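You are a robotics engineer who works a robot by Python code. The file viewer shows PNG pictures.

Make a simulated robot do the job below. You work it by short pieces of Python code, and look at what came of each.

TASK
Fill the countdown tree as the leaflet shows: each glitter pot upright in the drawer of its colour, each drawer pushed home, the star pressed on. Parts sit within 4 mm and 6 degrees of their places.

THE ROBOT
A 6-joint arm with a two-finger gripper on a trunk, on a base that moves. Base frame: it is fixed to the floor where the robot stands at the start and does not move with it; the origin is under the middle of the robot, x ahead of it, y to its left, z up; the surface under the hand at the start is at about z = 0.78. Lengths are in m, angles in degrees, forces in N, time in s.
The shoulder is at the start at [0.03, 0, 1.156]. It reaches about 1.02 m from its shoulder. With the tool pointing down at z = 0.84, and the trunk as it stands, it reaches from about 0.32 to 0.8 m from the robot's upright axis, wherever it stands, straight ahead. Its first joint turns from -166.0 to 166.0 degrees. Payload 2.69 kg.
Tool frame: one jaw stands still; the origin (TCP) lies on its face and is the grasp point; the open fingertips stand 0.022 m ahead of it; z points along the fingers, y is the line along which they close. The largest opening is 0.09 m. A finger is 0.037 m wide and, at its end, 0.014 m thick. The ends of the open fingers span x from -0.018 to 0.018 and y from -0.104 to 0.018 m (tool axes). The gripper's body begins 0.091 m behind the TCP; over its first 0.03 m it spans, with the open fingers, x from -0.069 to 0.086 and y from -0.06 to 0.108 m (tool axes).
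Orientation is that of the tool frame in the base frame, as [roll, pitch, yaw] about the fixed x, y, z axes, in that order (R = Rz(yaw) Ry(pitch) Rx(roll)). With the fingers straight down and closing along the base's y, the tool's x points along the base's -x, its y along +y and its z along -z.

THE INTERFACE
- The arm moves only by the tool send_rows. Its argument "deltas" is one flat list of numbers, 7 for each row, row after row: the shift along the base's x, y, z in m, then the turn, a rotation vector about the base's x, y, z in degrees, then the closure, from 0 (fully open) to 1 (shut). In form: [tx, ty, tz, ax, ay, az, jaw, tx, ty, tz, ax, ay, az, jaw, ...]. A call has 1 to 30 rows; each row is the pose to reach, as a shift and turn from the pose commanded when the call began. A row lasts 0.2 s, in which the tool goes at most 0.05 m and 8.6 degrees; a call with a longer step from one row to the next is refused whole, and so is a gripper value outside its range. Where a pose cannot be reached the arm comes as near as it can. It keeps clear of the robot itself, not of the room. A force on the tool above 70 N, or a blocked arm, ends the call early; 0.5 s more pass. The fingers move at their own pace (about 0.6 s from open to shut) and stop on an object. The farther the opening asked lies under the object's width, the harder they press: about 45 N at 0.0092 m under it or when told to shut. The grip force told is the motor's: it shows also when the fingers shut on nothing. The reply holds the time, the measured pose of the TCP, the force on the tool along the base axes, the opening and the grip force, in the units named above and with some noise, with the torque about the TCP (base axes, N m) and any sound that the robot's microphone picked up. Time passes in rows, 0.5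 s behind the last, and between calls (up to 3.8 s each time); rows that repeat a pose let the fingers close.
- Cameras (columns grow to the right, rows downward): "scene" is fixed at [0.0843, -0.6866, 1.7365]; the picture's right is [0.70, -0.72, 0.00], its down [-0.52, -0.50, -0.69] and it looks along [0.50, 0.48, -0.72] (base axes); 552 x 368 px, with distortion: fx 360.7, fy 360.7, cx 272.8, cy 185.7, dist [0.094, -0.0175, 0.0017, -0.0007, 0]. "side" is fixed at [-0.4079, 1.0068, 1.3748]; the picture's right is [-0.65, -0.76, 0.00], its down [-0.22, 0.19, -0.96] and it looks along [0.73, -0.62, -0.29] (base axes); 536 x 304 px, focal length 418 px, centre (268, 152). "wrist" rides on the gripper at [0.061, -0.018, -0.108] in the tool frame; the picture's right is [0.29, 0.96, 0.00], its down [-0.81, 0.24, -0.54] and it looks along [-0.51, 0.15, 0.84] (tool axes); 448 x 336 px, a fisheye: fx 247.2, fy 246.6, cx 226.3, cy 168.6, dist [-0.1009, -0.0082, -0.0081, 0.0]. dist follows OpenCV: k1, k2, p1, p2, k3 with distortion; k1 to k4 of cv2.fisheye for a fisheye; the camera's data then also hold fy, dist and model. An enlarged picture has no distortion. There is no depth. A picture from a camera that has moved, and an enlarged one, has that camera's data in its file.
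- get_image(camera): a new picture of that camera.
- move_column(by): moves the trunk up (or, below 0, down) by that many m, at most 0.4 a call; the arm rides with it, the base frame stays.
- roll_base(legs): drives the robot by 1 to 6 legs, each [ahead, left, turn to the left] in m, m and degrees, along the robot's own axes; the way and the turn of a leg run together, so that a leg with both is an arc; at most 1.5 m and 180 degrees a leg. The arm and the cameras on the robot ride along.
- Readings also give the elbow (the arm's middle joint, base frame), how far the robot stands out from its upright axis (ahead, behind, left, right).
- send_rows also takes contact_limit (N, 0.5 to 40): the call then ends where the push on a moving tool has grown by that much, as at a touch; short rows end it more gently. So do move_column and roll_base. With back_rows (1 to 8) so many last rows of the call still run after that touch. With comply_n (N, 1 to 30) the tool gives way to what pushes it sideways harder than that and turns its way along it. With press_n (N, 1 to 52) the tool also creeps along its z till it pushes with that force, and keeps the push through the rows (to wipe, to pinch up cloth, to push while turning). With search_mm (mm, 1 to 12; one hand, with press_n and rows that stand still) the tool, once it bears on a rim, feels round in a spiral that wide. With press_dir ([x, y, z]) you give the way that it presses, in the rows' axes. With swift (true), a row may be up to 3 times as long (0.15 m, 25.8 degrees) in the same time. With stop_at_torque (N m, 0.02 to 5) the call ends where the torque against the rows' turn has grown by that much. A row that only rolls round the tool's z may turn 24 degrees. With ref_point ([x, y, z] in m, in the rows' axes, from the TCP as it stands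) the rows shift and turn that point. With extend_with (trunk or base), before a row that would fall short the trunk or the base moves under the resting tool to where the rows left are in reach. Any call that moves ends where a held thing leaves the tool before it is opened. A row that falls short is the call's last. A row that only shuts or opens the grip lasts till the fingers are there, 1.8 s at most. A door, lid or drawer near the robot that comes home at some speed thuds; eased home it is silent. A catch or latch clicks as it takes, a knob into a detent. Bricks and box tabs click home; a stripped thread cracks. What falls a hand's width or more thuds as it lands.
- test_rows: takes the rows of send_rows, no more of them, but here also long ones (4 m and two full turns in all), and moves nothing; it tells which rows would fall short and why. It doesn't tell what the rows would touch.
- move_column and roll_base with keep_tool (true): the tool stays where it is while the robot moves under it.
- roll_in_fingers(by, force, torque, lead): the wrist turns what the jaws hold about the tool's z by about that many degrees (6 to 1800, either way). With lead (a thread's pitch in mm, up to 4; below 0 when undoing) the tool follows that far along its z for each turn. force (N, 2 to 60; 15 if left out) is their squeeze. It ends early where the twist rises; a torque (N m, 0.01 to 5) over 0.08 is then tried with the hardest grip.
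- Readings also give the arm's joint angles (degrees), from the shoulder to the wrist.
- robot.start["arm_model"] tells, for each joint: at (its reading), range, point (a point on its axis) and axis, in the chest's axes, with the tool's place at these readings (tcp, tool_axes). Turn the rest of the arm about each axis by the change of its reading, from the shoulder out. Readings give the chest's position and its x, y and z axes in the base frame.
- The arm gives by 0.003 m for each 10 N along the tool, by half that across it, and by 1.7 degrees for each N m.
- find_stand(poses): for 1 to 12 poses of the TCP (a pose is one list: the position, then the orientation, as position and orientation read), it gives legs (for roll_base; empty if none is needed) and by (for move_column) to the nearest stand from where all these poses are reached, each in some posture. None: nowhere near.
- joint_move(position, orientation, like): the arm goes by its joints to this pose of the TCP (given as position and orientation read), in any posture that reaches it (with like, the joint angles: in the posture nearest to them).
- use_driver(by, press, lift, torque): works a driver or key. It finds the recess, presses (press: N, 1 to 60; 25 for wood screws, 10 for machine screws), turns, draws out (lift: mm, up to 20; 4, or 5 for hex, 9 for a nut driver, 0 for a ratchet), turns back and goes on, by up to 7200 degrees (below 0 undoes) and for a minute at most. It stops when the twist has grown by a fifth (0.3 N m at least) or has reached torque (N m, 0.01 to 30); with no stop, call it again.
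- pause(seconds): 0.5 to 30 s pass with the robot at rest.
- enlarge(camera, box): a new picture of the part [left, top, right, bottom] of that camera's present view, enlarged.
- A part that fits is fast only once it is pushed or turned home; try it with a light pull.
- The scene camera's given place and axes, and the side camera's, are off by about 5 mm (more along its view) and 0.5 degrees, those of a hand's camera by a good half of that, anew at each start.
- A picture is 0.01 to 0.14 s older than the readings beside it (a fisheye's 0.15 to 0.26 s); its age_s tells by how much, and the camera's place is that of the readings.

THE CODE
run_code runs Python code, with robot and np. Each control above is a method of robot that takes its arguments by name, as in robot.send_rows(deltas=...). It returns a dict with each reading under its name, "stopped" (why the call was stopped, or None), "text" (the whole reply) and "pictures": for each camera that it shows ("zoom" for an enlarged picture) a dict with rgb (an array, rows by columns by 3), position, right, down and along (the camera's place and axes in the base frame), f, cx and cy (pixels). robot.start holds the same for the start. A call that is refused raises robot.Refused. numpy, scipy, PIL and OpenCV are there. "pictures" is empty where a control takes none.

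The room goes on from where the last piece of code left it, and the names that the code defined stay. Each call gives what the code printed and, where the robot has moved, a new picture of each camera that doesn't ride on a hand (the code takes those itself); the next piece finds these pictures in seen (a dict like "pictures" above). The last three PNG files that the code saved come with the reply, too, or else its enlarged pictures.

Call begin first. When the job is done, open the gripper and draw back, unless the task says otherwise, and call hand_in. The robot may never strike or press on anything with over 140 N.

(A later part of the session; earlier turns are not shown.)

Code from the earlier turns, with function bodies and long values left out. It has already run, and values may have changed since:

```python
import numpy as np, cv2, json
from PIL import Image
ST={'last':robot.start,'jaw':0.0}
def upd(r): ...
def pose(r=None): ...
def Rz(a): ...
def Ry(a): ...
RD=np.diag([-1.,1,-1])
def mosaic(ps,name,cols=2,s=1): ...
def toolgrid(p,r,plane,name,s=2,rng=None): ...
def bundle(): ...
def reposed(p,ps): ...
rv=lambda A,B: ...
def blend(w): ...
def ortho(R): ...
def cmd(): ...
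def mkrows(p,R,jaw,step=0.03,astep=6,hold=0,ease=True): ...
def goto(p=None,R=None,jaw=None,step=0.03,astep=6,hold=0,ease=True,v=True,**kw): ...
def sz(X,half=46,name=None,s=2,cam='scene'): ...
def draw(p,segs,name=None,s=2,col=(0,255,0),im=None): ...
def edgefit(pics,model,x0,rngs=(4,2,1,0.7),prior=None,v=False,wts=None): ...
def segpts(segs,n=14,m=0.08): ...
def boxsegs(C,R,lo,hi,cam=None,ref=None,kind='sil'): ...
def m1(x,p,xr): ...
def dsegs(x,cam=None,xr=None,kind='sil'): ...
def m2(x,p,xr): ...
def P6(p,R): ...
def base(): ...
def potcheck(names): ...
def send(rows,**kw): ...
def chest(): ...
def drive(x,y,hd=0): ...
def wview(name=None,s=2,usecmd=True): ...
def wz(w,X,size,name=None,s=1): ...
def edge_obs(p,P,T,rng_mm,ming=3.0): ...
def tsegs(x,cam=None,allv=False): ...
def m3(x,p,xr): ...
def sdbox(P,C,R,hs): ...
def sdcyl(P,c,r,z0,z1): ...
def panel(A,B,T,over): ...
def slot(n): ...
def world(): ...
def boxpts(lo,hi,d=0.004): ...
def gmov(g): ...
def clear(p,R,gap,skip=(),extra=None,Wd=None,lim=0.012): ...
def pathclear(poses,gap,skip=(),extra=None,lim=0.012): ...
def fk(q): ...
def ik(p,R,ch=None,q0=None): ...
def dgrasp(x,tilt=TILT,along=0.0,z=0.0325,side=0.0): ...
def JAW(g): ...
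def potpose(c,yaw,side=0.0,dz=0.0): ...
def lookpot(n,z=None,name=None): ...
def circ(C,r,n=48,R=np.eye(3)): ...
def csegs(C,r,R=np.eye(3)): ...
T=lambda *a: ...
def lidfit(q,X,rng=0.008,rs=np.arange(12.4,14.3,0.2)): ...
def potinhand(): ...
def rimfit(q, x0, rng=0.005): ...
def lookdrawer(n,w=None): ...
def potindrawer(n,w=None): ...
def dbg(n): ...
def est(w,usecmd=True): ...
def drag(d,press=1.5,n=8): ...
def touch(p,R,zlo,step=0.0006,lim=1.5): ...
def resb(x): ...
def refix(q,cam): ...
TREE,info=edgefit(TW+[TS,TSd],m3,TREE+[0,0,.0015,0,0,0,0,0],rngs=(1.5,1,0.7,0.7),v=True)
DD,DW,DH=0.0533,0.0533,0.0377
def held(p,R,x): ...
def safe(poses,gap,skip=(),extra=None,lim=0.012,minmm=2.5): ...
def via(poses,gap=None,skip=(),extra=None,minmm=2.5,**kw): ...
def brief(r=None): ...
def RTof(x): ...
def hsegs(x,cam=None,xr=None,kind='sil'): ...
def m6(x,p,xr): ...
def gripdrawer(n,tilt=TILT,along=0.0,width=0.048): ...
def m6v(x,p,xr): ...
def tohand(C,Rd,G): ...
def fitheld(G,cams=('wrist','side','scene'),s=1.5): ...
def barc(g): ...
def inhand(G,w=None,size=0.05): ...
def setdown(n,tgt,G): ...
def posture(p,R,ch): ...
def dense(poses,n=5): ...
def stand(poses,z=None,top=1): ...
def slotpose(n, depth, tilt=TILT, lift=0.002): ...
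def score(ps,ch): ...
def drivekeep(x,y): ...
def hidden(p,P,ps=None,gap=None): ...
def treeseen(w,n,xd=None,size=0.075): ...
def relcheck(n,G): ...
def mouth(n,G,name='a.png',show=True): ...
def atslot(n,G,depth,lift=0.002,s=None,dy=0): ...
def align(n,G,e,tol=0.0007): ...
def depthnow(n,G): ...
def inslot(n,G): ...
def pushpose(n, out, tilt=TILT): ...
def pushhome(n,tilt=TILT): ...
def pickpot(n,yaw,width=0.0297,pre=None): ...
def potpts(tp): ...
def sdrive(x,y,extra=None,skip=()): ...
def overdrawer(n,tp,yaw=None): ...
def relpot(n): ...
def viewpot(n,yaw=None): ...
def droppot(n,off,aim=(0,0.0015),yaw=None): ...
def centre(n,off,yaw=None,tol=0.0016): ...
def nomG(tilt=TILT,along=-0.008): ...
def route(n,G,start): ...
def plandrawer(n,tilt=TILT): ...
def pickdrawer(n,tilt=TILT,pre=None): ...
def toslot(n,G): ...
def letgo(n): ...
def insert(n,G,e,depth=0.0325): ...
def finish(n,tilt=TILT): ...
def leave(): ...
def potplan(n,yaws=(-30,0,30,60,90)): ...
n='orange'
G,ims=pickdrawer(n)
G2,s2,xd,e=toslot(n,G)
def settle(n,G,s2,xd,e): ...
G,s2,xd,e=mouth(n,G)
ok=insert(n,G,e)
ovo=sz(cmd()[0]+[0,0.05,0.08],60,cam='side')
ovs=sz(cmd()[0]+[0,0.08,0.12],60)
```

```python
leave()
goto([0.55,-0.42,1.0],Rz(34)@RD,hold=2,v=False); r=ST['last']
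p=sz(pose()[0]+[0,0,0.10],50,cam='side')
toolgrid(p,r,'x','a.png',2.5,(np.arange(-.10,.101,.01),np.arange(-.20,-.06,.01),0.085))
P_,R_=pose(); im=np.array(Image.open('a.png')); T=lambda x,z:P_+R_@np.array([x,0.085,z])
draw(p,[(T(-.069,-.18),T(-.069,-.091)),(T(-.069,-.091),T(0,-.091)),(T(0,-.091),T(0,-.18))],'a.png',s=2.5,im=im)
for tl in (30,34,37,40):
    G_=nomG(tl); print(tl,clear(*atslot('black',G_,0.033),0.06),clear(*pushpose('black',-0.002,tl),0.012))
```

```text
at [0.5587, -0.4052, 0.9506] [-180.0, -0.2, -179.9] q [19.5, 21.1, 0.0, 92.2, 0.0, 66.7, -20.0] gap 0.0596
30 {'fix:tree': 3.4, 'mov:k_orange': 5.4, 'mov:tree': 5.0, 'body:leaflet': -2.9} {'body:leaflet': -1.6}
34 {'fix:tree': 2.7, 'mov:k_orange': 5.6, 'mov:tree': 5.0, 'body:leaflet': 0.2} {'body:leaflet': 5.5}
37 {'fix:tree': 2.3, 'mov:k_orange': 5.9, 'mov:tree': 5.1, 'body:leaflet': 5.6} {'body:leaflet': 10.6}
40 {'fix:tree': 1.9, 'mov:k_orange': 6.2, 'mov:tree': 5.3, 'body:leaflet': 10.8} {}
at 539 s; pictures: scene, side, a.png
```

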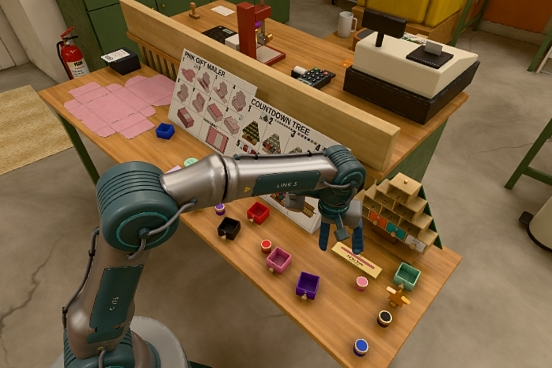

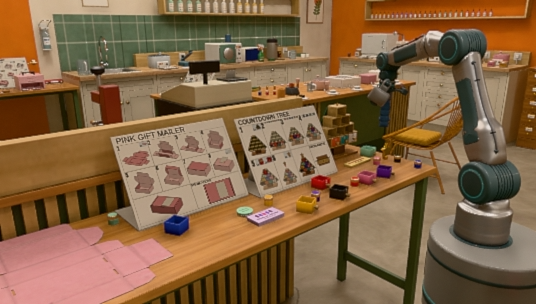

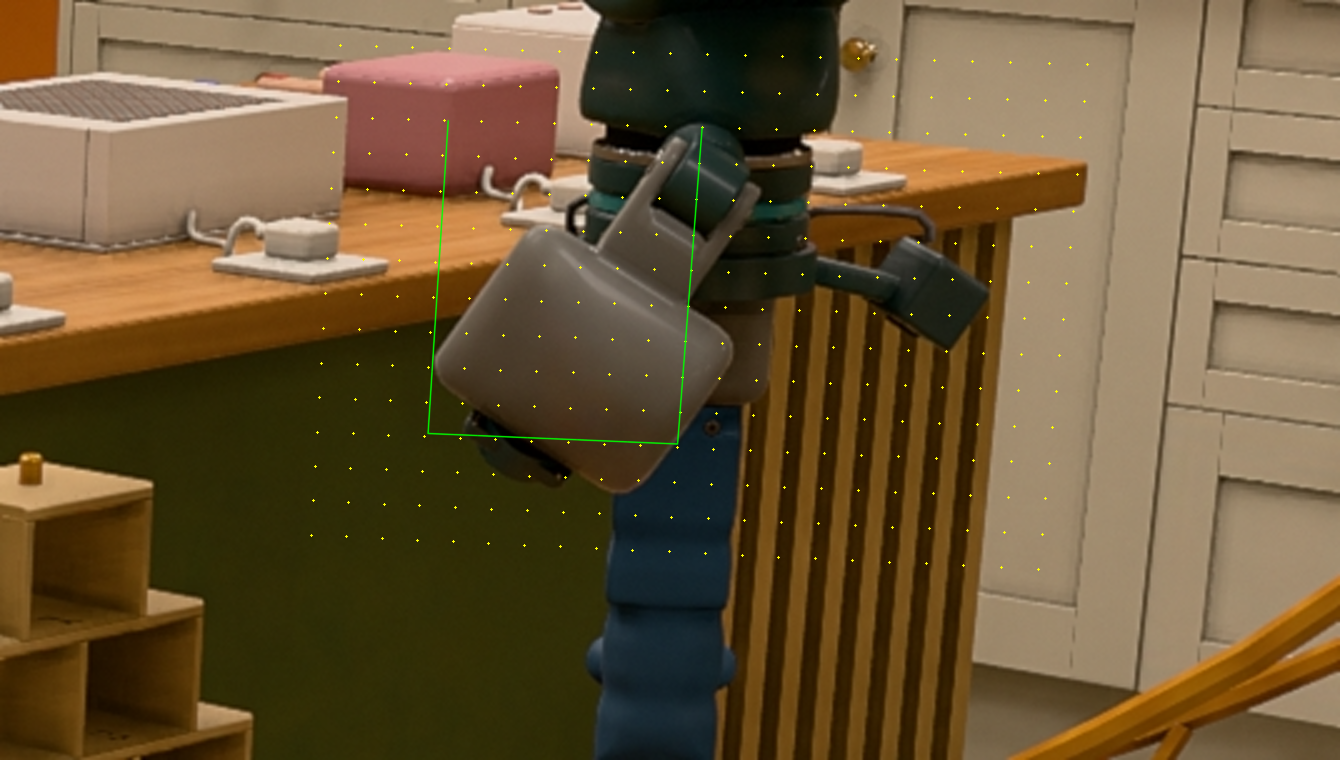

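```python
poly=np.array([(-.069,-.110),(-.040,-.153),(0,-.182),(.018,-.17),(.015,-.119),(-.015,-.076),(-.033,-.077),(-.054,-.081),(-.060,-.093),(-.069,-.110)])
OV=np.array([[*(a+(b-a)*t)] for a,b in zip(poly[:-1],poly[1:]) for t in np.linspace(0,1,8)])
OV=np.array([[x,y,z] for x,z in OV for y in np.linspace(.062,.11,7)])
GBODY=np.r_[boxpts([-.045,-.062,-.14],[.026,.024,-.089],.008),boxpts([.048,-.04,-.135],[.087,0,-.098],.008),OV,boxpts([-.042,-.042,-.29],[.042,.05,-.14],.01)]
for k in ['black','yellow','mint']:
    for tl in (30,35,40,42): print(k,tl,{a:b for a,b in clear(*atslot(k,nomG(tl),0.033),0.06,lim=0.02).items() if 'body' in a},clear(*pushpose(k,-0.002,tl),0.012))
n='black'; potplan(n,(-20,0,20))
tp,ims=pickpot(n,0,width=0.0285); 
goto(np.r_[cmd()[0][:2],0.895],step=0.015,v=False)
tp,x1,off,im=overdrawer(n,tp); mosaic(ims+[im],'a.png',3,1.2)
```

```text
black 30 {'body:leaflet': -3.0} {'body:leaflet': -2.1}
black 35 {'body:leaflet': -0.1} {'body:leaflet': 5.1}
black 40 {'body:leaflet': 7.1} {'body:leaflet': 11.8}
black 42 {'body:leaflet': 9.9} {}
yellow 30 {'body:leaflet': 14.3} {}
yellow 35 {} {}
yellow 40 {} {}
yellow 42 {} {}
mint 30 {} {}
mint 35 {} {}
mint 40 {} {}
mint 42 {} {}
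-20 {}
0 {}
20 {}
at [0.5893, -0.5826, 0.8589] [179.8, -0.3, 179.8] q [33.4, 40.6, 0.0, 74.1, 0.0, 65.5, -33.7] gap 0.0456
lid [-0.3  1.   0. ] 13.36 [(48, 0.02, 1.0)]
before closing [  0.5 -19.7   2. ] 13.39
t 549.3 p [0.5878, -0.5839, 0.8128] o [-179.9, -0.1, 179.9] F [0.2, 0.1, -0.5] gap 0.0317 g 11.7 |  mean force: [-0.11, 0.17, 0.07]
pot in tool [ -1.  -15.7   2.5] 13.51 [(48, 0.03, 1.0)]
at [0.4897, -0.0746, 0.8849] [179.9, 0.1, -158.9] q [-18.3, 14.6, 0.0, 112.6, 0.3, 52.6, -3.3] gap 0.0311
at [0.4886, -0.0758, 0.8626] [179.9, 0.1, -158.9] q [-18.2, 16.4, 0.0, 114.1, 0.3, 49.4, -3.5] gap 0.0311
pot in tool [ -0.6 -15.4   2.5] 13.34 drawer d [0.3 0.4 0.3] [(43, 0.04, 0.42)] pot over drawer [-1.1  0.7]
at 560 s; pictures: scene, side, a.png
```

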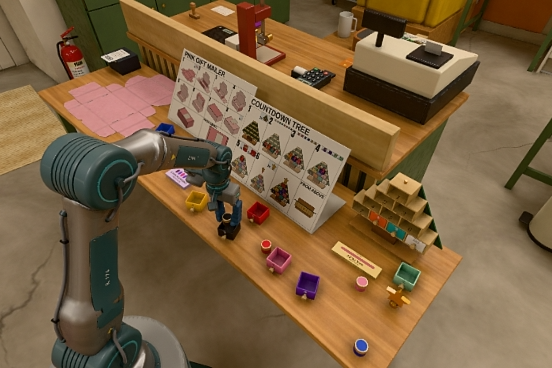

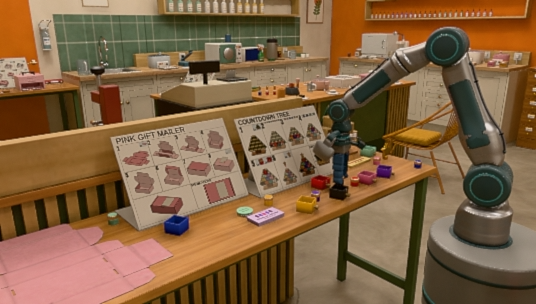

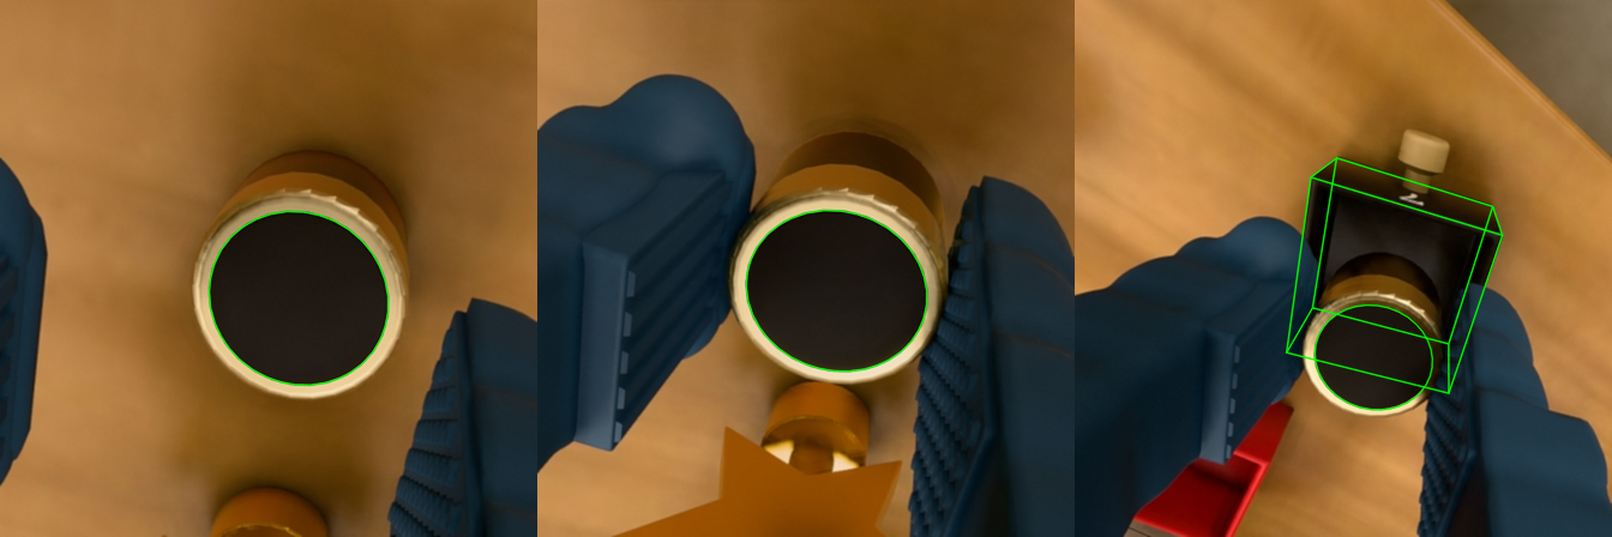

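```python
off,ims=droppot(n,off,aim=(0,0.0015))
off,ims2=centre(n,off); mosaic(ims+ims2,'a.png',3,1.2)
st=plandrawer(n,41)
```

```text
pot in tool [ -0.6 -15.4   2.5] 13.33 drawer d [0.1 0.5 1.3] [(41, 0.07, 0.44)] pot over drawer [0.2 0.8]
pot in tool [ -0.6 -15.4   2.5] 13.34 drawer d [0.8 0.5 1.6] [(40, 0.05, 0.45)] pot over drawer [0.  1.6]
t 564.5 p [0.4911, -0.0751, 0.8406] o [179.9, 0.1, -158.9] F [0.6, -0.7, 0.3] gap 0.0371 g 0.0 |  mean force: [0.07, 0.23, -0.04]
at [0.5177, -0.0604, 0.8844] [179.9, -0.4, -157.3] q [-19.0, 18.6, 0.0, 106.8, 0.1, 54.7, -4.1] gap 0.0605
black drawer [ 0.4948 -0.0862 21.8281] [-2.3  4.3 -0.7] [(54, 0.11, 0.5)] pot offset mm [-2.3 -2.2] 13.52 [(48, 0.02, 1.0)]
moved in the fall [-2.3 -3.9]
at [0.4967, -0.096, 0.8647] [-179.9, 0.2, -157.9] q [-15.8, 16.3, 0.0, 113.9, -0.2, 49.5, -6.7] gap 0.0081
t 574.0 p [0.4991, -0.0975, 0.8355] o [-179.9, 0.1, -157.9] F [-0.6, 0.0, 0.8] gap 0.0081 g 0.0 | stopped in row 16: the force on the tool changed by as much as was ask
note: read-cmd [-2.5  0.  -0.2]
t 576.2 p [0.4979, -0.0944, 0.8353] o [-179.8, 0.1, -157.9] F [0.1, 0.1, 1.4] gap 0.0081 g 0.0 | 
at [0.5162, -0.0544, 0.8847] [179.8, -0.3, -158.4] q [-19.7, 18.8, 0.0, 106.6, 0.2, 54.8, -2.6] gap 0.0605
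black drawer [ 0.4935 -0.0869 21.7815] [-1.3 -0.7 -0. ] [(56, 0.15, 1.0)] pot offset mm [-0.2 -0. ] 13.45 [(48, 0.02, 1.0)]
grasp clear {} route {'held:tree': 12.0} end {'fix:tree': 1.8, 'mov:k_orange': 5.9, 'mov:tree': 5.6, 'body:leaflet': 8.5} push {}
here -23.3 best [[0.0, -0.56, 23.9, 69.0, 104.0, 24.0], [0.04, -0.56, 23.1, 78.0, 110.0, 23.0]]
at 581 s; pictures: scene, side, a.png
```

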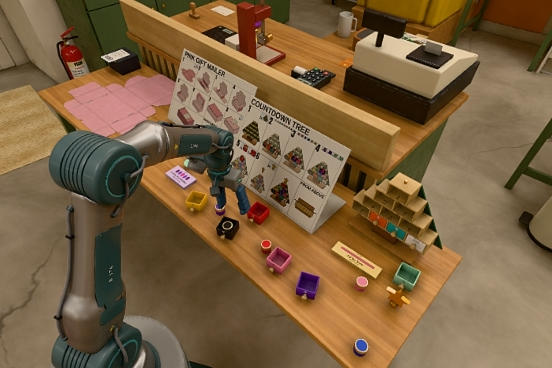

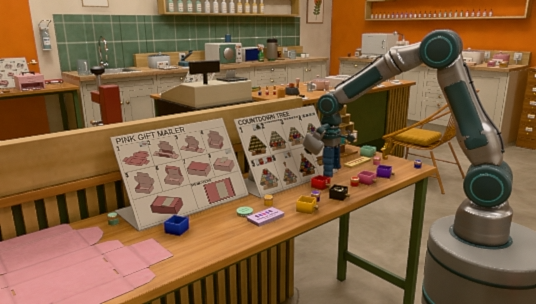

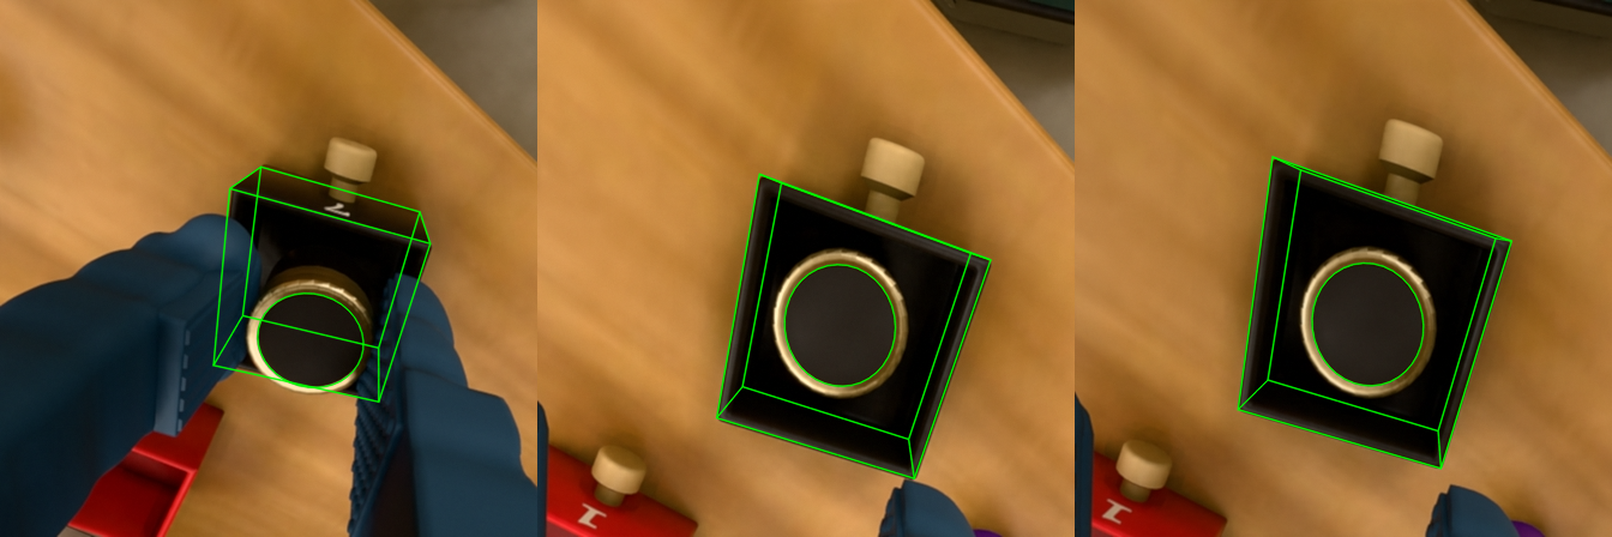

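```python
goto(np.r_[0.53,cmd()[0][1],0.94],v=False)
sdrive(0.0,-0.56)
ALONG=-0.009
G,ims=pickdrawer(n,41,pre=[([0.52,-0.15,0.95],Rz(20)@Ry(-20)@RD)]); mosaic(ims,'b.png',2,1.5)
G2,s2,xd,e=toslot(n,G)
G,e=settle(n,G2,s2,xd,e)
print(clear(*atslot(n,G,0.0325),0.06))
sz(cmd()[0]+[0,0.05,0.08],60,'c.png',cam='side');
```

```text
chest [-0.0007 -0.5617  0.9357] tcp [0.512, -0.3991, 0.9381] [179.8, -0.2, -158.5]
at [0.4488, -0.0743, 0.8593] [179.5, 40.8, -158.6] q [-57.7, 27.0, 0.0, 108.6, -69.0, 23.8, 95.7] gap 0.0647
black drawer [ 0.4939 -0.0861 21.8042] [0.4 0.8 0. ] [(80, 0.09, 0.69)] pot offset mm [ 1.1 -0.4] 13.57 [(48, 0.02, 1.0)]
clear {'fix:d_black': 4.2}
at [0.4482, -0.0724, 0.844] [-179.7, 40.9, -158.0] q [-58.0, 28.7, 0.0, 108.8, -73.3, 23.7, 100.2] gap 0.0647
t 598.3 p [0.4519, -0.0746, 0.8121] o [-179.9, 41.4, -158.1] F [-0.1, 0.1, 0.4] gap 0.0532 g 21.9 |  mean force: [0.05, 0.32, 0.51]
in hand: shift [0.3 0.2 0.1] rpy [ 0.2  0.4 21.4] bottom [ 0.4944 -0.0862  0.7916] [(92, 0.05, 0.75)]
at [0.7323, -0.3401, 0.8726] [-179.5, 41.3, -179.0] q [-22.6, 34.9, 0.0, 92.2, -47.7, 19.5, 62.2] gap 0.0532
in hand: shift [ 1.8 -0.3 -0.4] rpy [-0.2 -1.1  1.1] bottom [ 0.7795 -0.3674  0.84  ] [(107, 0.1, 0.72)]
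slot seen [ 0.  -0.2 -0.4] (116, 0.05) back-bottom rel. slot [-0.5  0.8  1.8] front [-53.8  -0.2   0.9]
in hand: shift [-0.5  0.2  0.2] rpy [ 0.1 -0.2 -0.7] bottom [ 0.7782 -0.368   0.8421] [(92, 0.07, 0.72)]
slot seen [ 0.  -0.6  0.3] (115, 0.06) back-bottom rel. slot [-1.8 -0.2  2.7] front [-55.1   0.5   2.5]
{'fix:tree': 4.6, 'mov:k_orange': 8.5, 'mov:tree': 8.4, 'body:leaflet': 9.9}
at 615 s; pictures: scene, side, b.png, a.png, c.png
```

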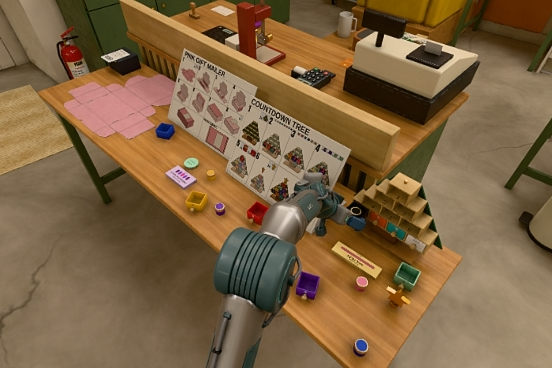

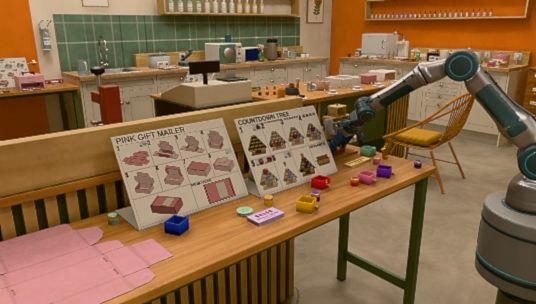

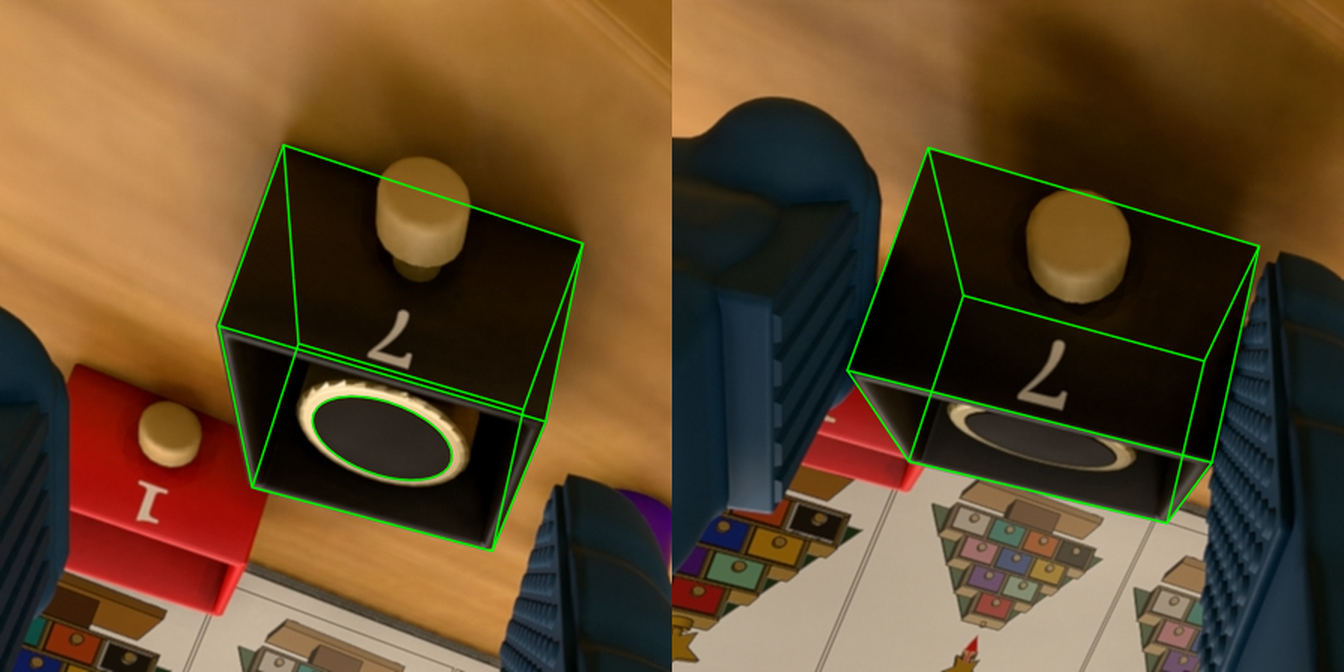

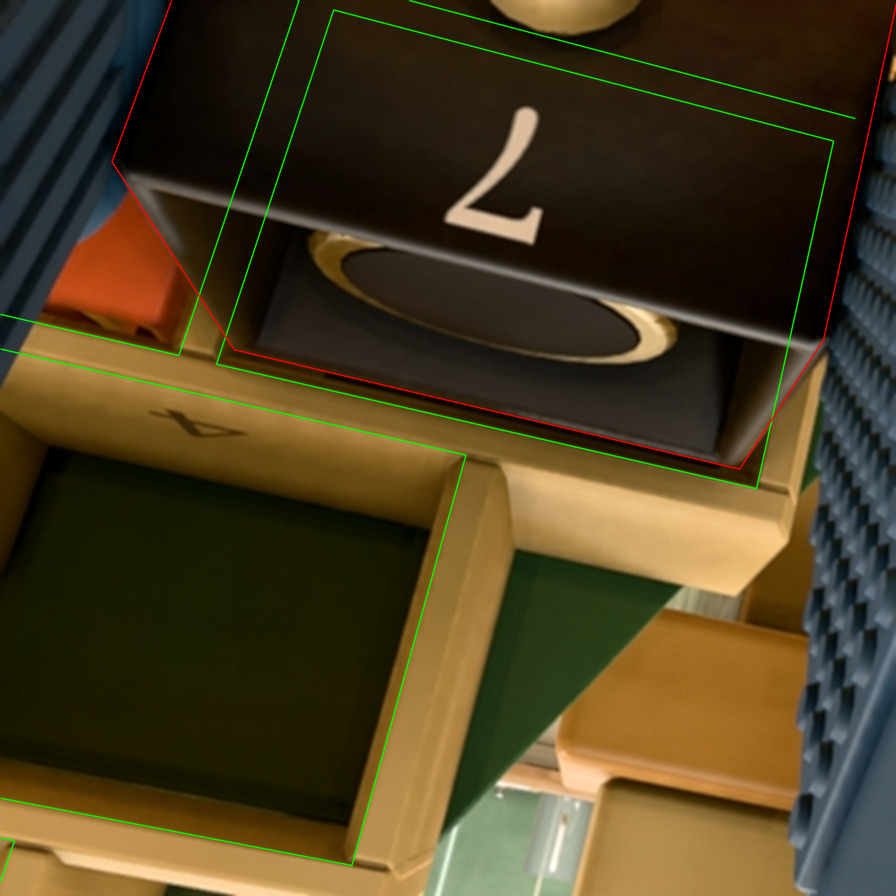

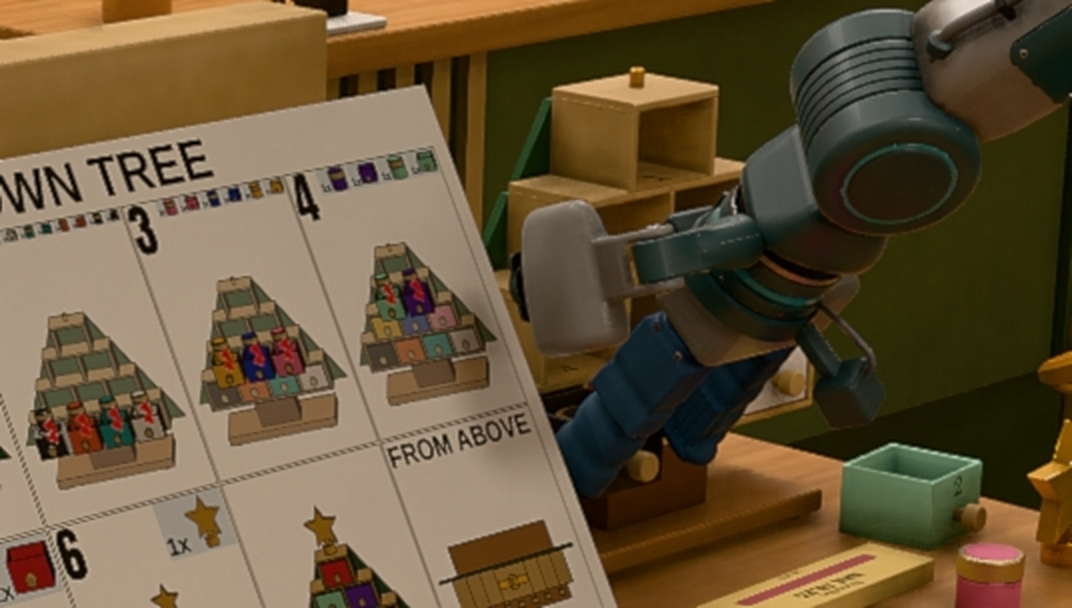

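```python
ok=insert(n,G,e,depth=0.033); print(ok)
ovo=sz(cmd()[0]+[0,0.05,0.08],60,cam='side'); ovs=sz(cmd()[0]+[0,0.08,0.12],60)
mosaic([ovo,ovs],'b.png',2,1.5)
if ok: finish(n,41)
ALONG=-0.008
```

```text
t 619.2 p [0.7605, -0.3406, 0.8739] o [-180.0, 40.7, 179.3] F [0.2, 1.7, -0.7] gap 0.0532 g 21.9 | stopped in row 10: the force on the tool changed by as much as was ask
back-bottom by reading [17.2 -0.6  2. ]
force [ 0.89  2.46 -0.34]
t 621.2 p [0.7624, -0.3413, 0.8742] o [-180.0, 40.7, 179.3] F [1.2, 1.5, -1.0] gap 0.0532 g 22.1 | stopped in row 5: the force on the tool changed by as much as was aske
back-bottom by reading [19.1 -1.3  2.3]
force [ 1.17  1.56 -0.65]
back-bottom by reading [31.9 -0.4  1.1]
t 624.8 p [0.7756, -0.3397, 0.8734] o [-179.8, 40.3, 178.9] F [-0.7, -1.3, -0.8] gap 0.0532 g 22.1 |  mean force: [-0.78, -1.04, -0.78]
True
t 627.3 p [0.7748, -0.3394, 0.8724] o [-179.6, 40.5, 179.0] F [0.9, 1.8, -0.5] gap 0.0601 g 0.0 |  mean force: [0.3, -0.26, 0.33]
t 636.9 p [0.7612, -0.3715, 0.8609] o [-179.9, 40.7, 179.8] F [-0.2, 0.0, 0.2] gap 0.0118 g 0.1 | 
t 641.0 p [0.7661, -0.3719, 0.8612] o [179.8, 40.9, 179.5] F [-1.5, -0.5, 2.0] gap 0.0118 g 0.2 | stopped in row 18: the force on the tool changed by as much as was ask
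past nominal home by mm [0.7 0.7 0. ] [-0.12, 0.0, -0.14]
at 645 s; pictures: scene, side, b.png, a.png
```

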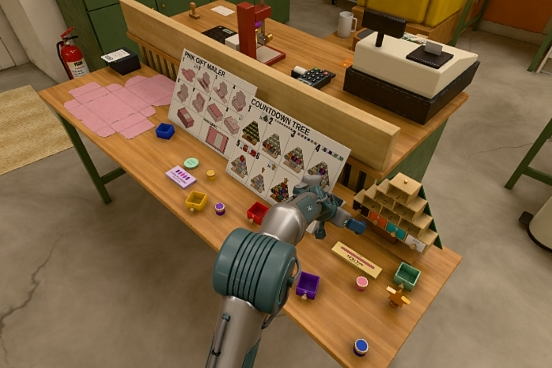

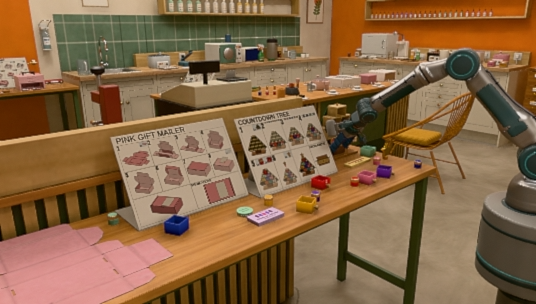

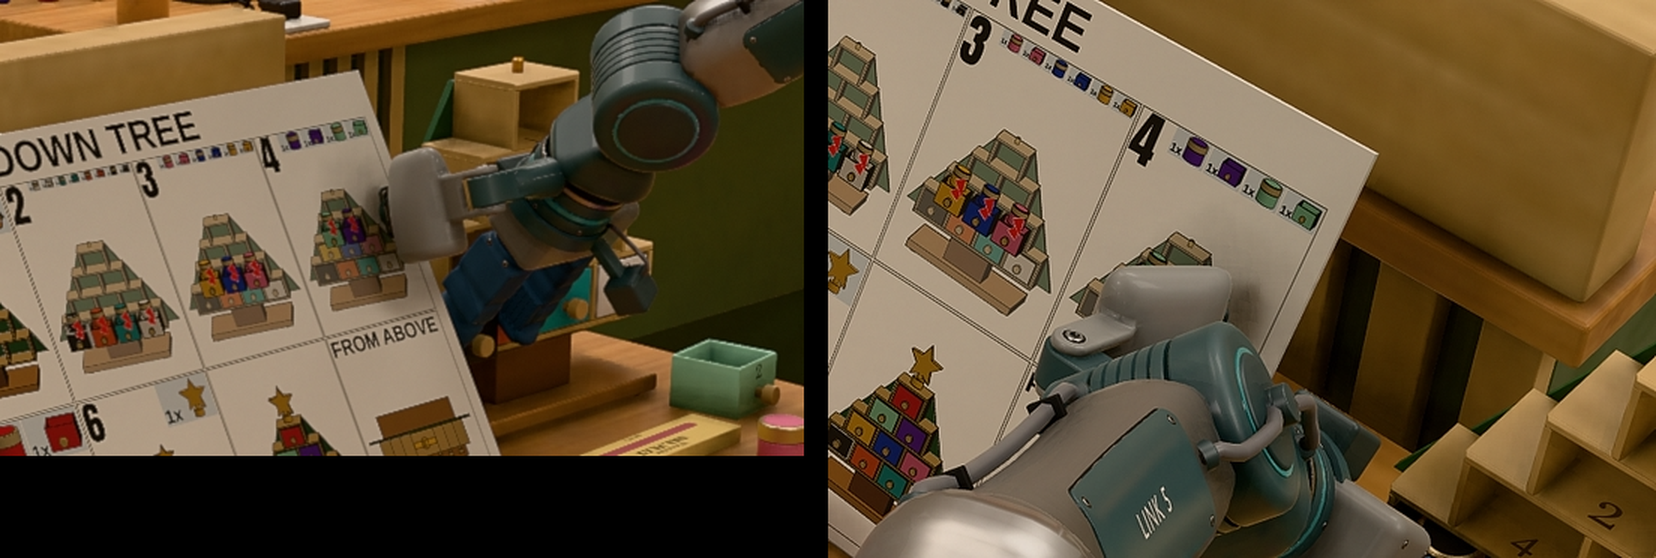

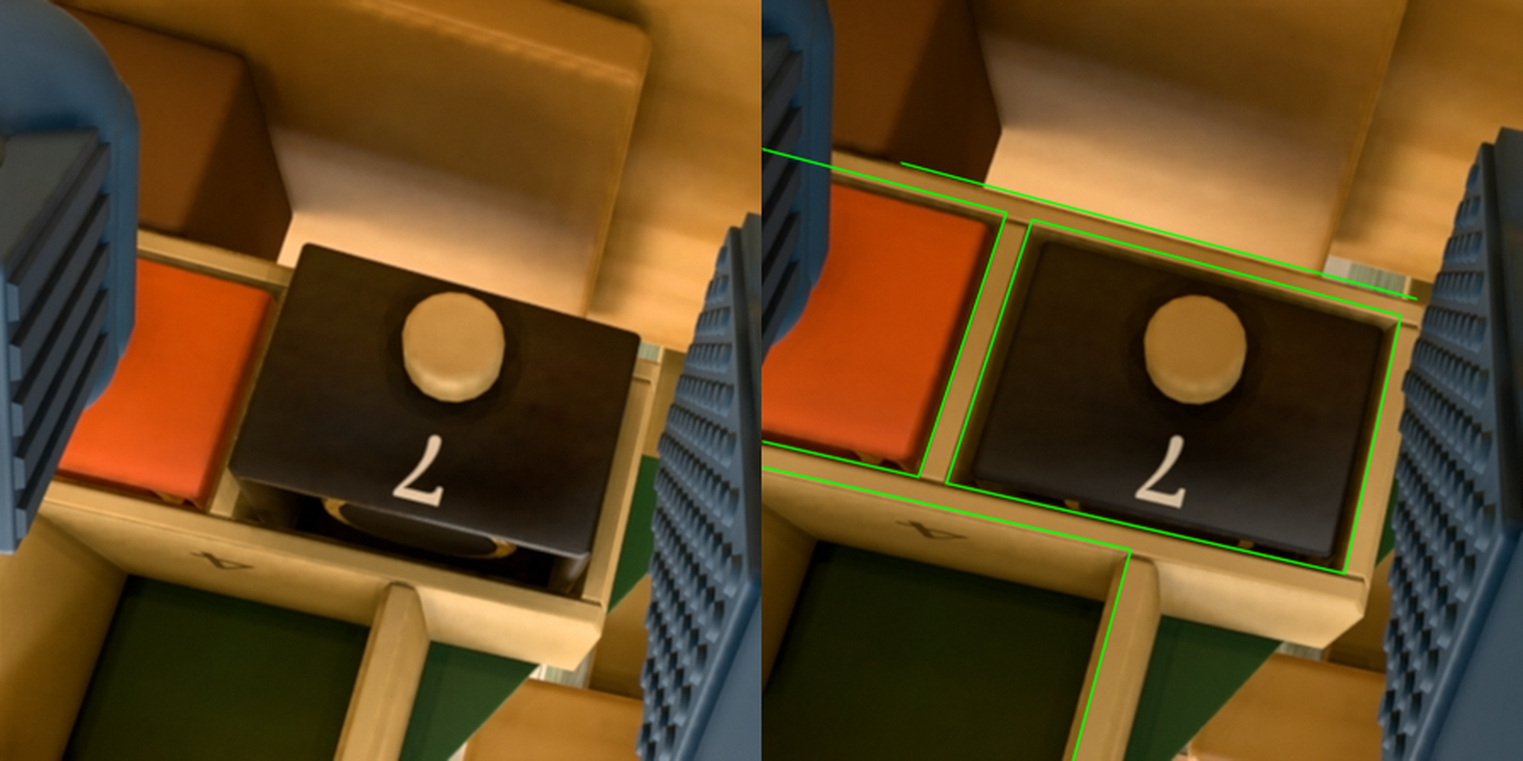

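```python
leave()
def treecheck(name=None):
    a=sz([0.82,-0.46,0.92],66); 
    x,info=edgefit([a],lambda x,p,xr:m3(np.r_[x[:2],TREE[2],x[2],TREE[4:]],p,xr),np.r_[TREE[:2],TREE[3]],rngs=(2,1,0.7)); print('tree moved',((x-np.r_[TREE[:2],TREE[3]])*[1000,1000,1]).round(2),info)
    if name: draw(a,tsegs(TREE,allv=True),name)
n='pink'; potplan(n,(-45,-30,-15,0,15))
via([([0.55,-0.30,0.95],RD)]); treecheck('b.png')
tp,ims=pickpot(n,-25,width=0.0280); 
goto(np.r_[cmd()[0][:2],0.895],step=0.015,v=False)
tp,x1,off,im=overdrawer(n,tp); mosaic(ims+[im],'a.png',3,1.2)
```

```text
at [0.5605, -0.4005, 0.9503] [180.0, 0.0, -179.9] q [-17.5, 22.8, 0.0, 89.4, 0.0, 67.6, 16.9] gap 0.0594
-45 {'fix:files': 6.7}
-30 {'fix:files': 10.3}
-15 {'mov:star': 11.3}
0 {'mov:star': 8.0}
15 {'mov:star': 9.3}
at [0.5502, -0.2991, 0.9498] [-179.9, 0.0, -179.9] q [-27.4, 26.7, 0.0, 83.5, -0.1, 69.7, 26.8] gap 0.0594
tree moved [ 0.39  0.1  -0.05] [(332, 0.13, 0.83)]
at [0.6377, -0.4876, 0.8579] [-179.9, 0.2, 155.0] q [-7.7, 34.9, 0.0, 84.4, -0.2, 60.4, 32.1] gap 0.0456
lid [0.7 0.3 0. ] 13.38 [(48, 0.04, 1.0)]
before closing [ -0.1 -19.1   2. ] 13.42
t 660.4 p [0.6376, -0.4879, 0.8133] o [-179.8, 0.1, 155.0] F [-0.5, 1.1, 0.1] gap 0.0313 g 15.9 |  mean force: [-0.12, 0.14, 0.37]
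pot in tool [ -0.3 -15.8   2.5] 13.46 [(48, 0.03, 1.0)]
at [0.5185, -0.2721, 0.8834] [179.7, -0.1, -172.1] q [-31.1, 27.8, 0.0, 92.2, 0.2, 59.8, 22.7] gap 0.0313
at [0.5189, -0.2722, 0.863] [179.7, -0.1, -172.1] q [-31.1, 29.1, 0.0, 93.7, 0.2, 57.1, 22.7] gap 0.0313
pot in tool [ -0.3 -15.7   2.5] 13.46 drawer d [-0.3 -0.7  0.1] [(45, 0.07, 0.49)] pot over drawer [0.1 0.1]
at 669 s; pictures: scene, side, b.png, a.png
```

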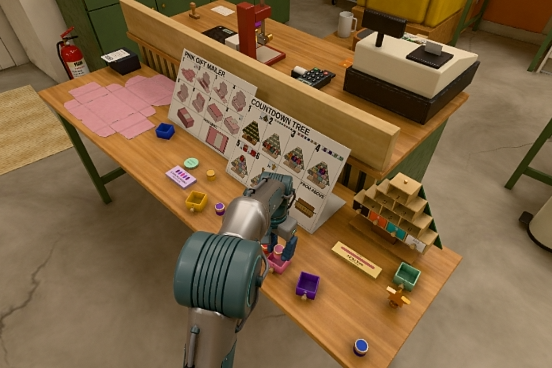

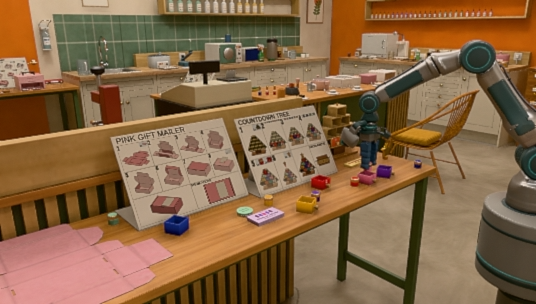

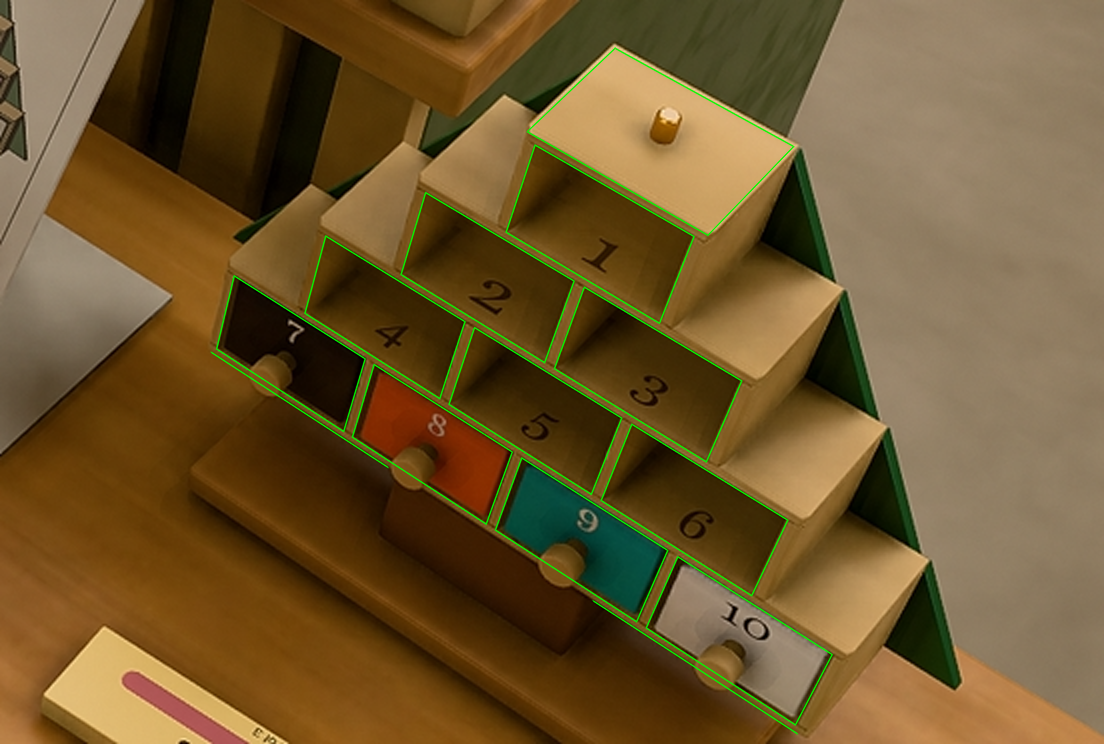

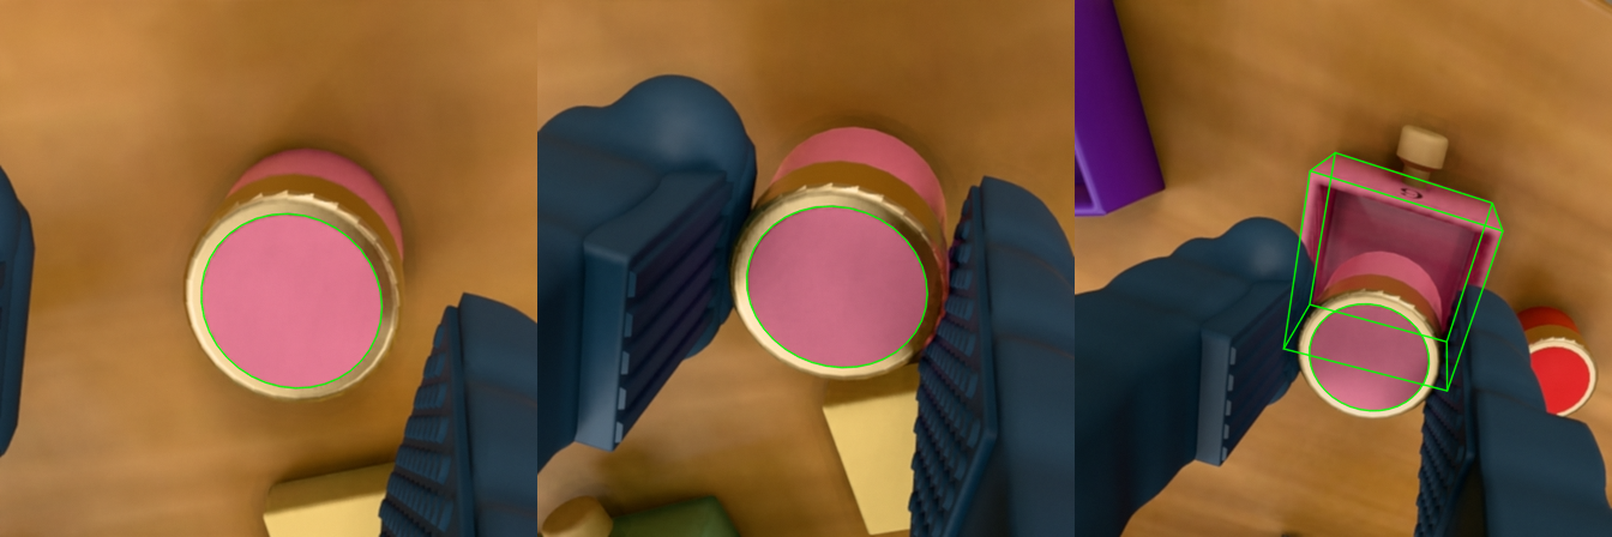

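```python
TREE0=TREE.copy(); TREE[0]+=0.0003; TREE[3]-=0.04
off,ims=droppot(n,off,aim=(0,0.002))
off,ims2=centre(n,off); mosaic(ims+ims2,'a.png',3,1.2)
st=plandrawer(n)
```

```text
pot in tool [ -0.3 -15.7   2.5] 13.47 drawer d [-0.4  0.3  0.2] [(42, 0.07, 0.45)] pot over drawer [-0.5  1.8]
pot in tool [ -0.2 -15.7   2.5] 13.46 drawer d [-1.3 -0.3  0.3] [(42, 0.07, 0.5)] pot over drawer [0.4 2.5]
t 673.5 p [0.5175, -0.269, 0.8416] o [179.9, -0.2, -172.8] F [0.2, 0.2, 0.1] gap 0.0372 g 0.0 |  mean force: [-0.06, 0.23, -0.29]
at [0.5462, -0.2635, 0.8849] [-179.6, -0.1, -172.2] q [-30.7, 31.7, 0.0, 85.5, -0.4, 62.8, 22.5] gap 0.0603
pink drawer [ 0.5207 -0.2871  7.7792] [ 0.8 -0.   0.1] [(83, 0.1, 0.67)] pot offset mm [1.8 4. ] 13.51 [(48, 0.03, 1.0)]
moved in the fall [1.5 1.5]
at [0.5217, -0.2879, 0.8642] [-179.8, 0.2, -172.2] q [-29.8, 28.2, 0.0, 95.0, -0.3, 56.5, 21.6] gap 0.0077
t 682.7 p [0.5215, -0.2883, 0.837] o [-179.8, 0.2, -172.2] F [0.5, 0.4, 1.9] gap 0.0077 g 0.2 | stopped in row 15: the force on the tool changed by as much as was ask
note: read-cmd [-0.7  0.5 -1. ]
t 685.0 p [0.5195, -0.2922, 0.836] o [-179.8, 0.2, -172.2] F [1.0, 0.6, 1.5] gap 0.0077 g 0.1 | 
at [0.5479, -0.2639, 0.8859] [-180.0, -0.4, -172.2] q [-30.3, 31.8, 0.0, 85.5, 0.2, 62.9, 21.9] gap 0.06
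pink drawer [ 0.52   -0.2868  7.7761] [-0.8  0.3 -0. ] [(55, 0.11, 0.52)] pot offset mm [ 0.7 -0.3] 13.49 [(48, 0.02, 1.0)]
grasp clear {} route {'held:tree': 12.0} end {'fix:tree': 3.4, 'mov:tree': 9.1} push {}
here 22.1 best [[0.0, -0.56, 22.0, 65.0, 111.0, 22.0], [-0.04, -0.56, 19.3, 53.0, 105.0, 22.0]]
at 690 s; pictures: scene, side, a.png
```

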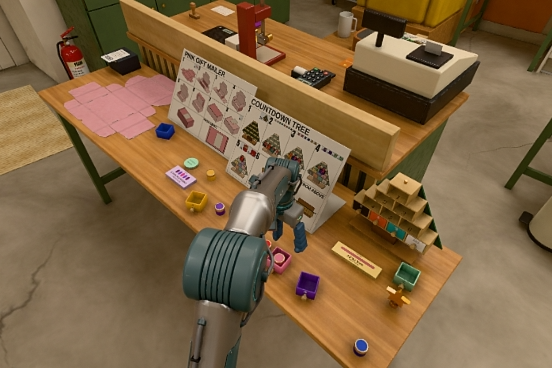

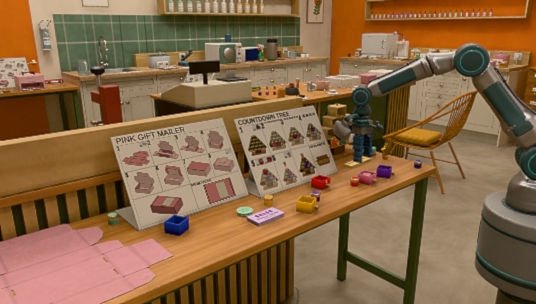

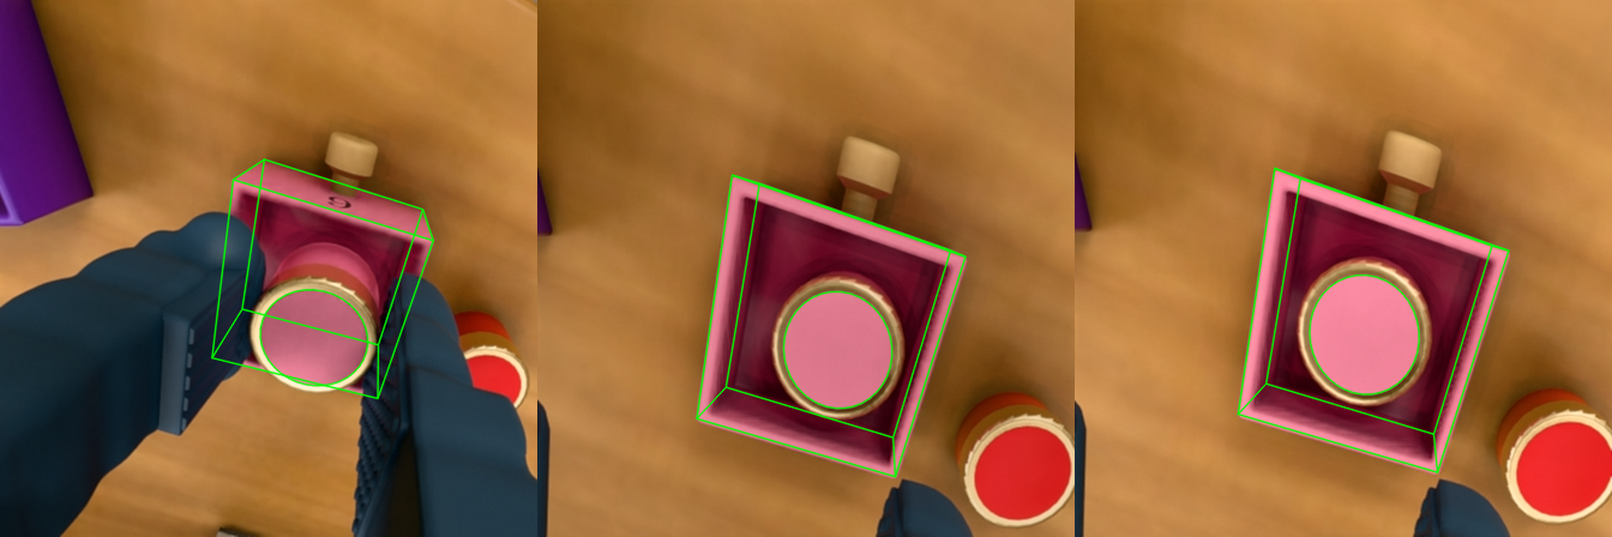

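```python
G,ims=pickdrawer(n); mosaic(ims,'b.png',2,1.5)
G2,s2,xd,e=toslot(n,G)
G,e=settle(n,G2,s2,xd,e)
print(clear(*atslot(n,G,0.0325),0.06))
```

```text
at [0.4823, -0.2618, 0.856] [179.7, 29.9, -172.3] q [-40.7, 17.2, 0.0, 120.3, -44.1, 22.2, 70.8] gap 0.064
pink drawer [ 0.5214 -0.2873  7.5332] [ 1.4 -0.5 -0.2] [(80, 0.09, 0.95)] pot offset mm [ 1.1 -0.6] 13.61 [(48, 0.03, 1.0)]
clear {'fix:d_pink': 4.8}
at [0.4837, -0.262, 0.8426] [179.7, 29.9, -172.3] q [-40.4, 18.6, 0.0, 121.0, -47.7, 20.7, 74.4] gap 0.064
t 699.8 p [0.4838, -0.2645, 0.8117] o [-179.9, 30.4, -172.6] F [0.0, -0.2, 0.2] gap 0.0532 g 23.6 |  mean force: [0.12, 0.18, 0.03]
in hand: shift [-0.2  0.8  0.3] rpy [ 0.3 -0.2  8.1] bottom [ 0.5205 -0.2862  0.7921] [(87, 0.04, 0.72)]
clear {'held:tree': 12.0}
at [0.7344, -0.493, 0.918] [-179.9, 30.3, 179.1] q [-7.5, 30.4, 0.0, 87.7, -7.6, 32.0, 13.2] gap 0.0532
in hand: shift [-0.8 -0.1 -0. ] rpy [-0.4 -1.4 -1. ] bottom [ 0.7765 -0.5212  0.8862] [(86, 0.06, 0.67)]
slot seen [ 0.   0.5 -0.4] (56, 0.03) back-bottom rel. slot [-3.4 -1.7  2.8] front [-56.7  -0.7   1.6]
in hand: shift [ 0.7 -0.   0.1] rpy [0.3 1.3 0.5] bottom [ 0.7772 -0.5196  0.8858] [(86, 0.03, 0.72)]
slot seen [ 0.   0.7 -0.4] (55, 0.02) back-bottom rel. slot [-2.7  0.4  1.3] front [-56.    0.    2.5]
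in hand: shift [-0.  0. -0.] rpy [-0.1  0.4 -0.1] bottom [ 0.7775 -0.5204  0.8855] [(87, 0.04, 0.72)]
slot seen [ 0.  -0.1 -0.7] (71, 0.16) back-bottom rel. slot [-2.4  0.2  1.6] front [-55.6   0.3   2. ]
{'fix:tree': 3.2, 'mov:tree': 8.5}
at 715 s; pictures: scene, side, b.png, a.png
```

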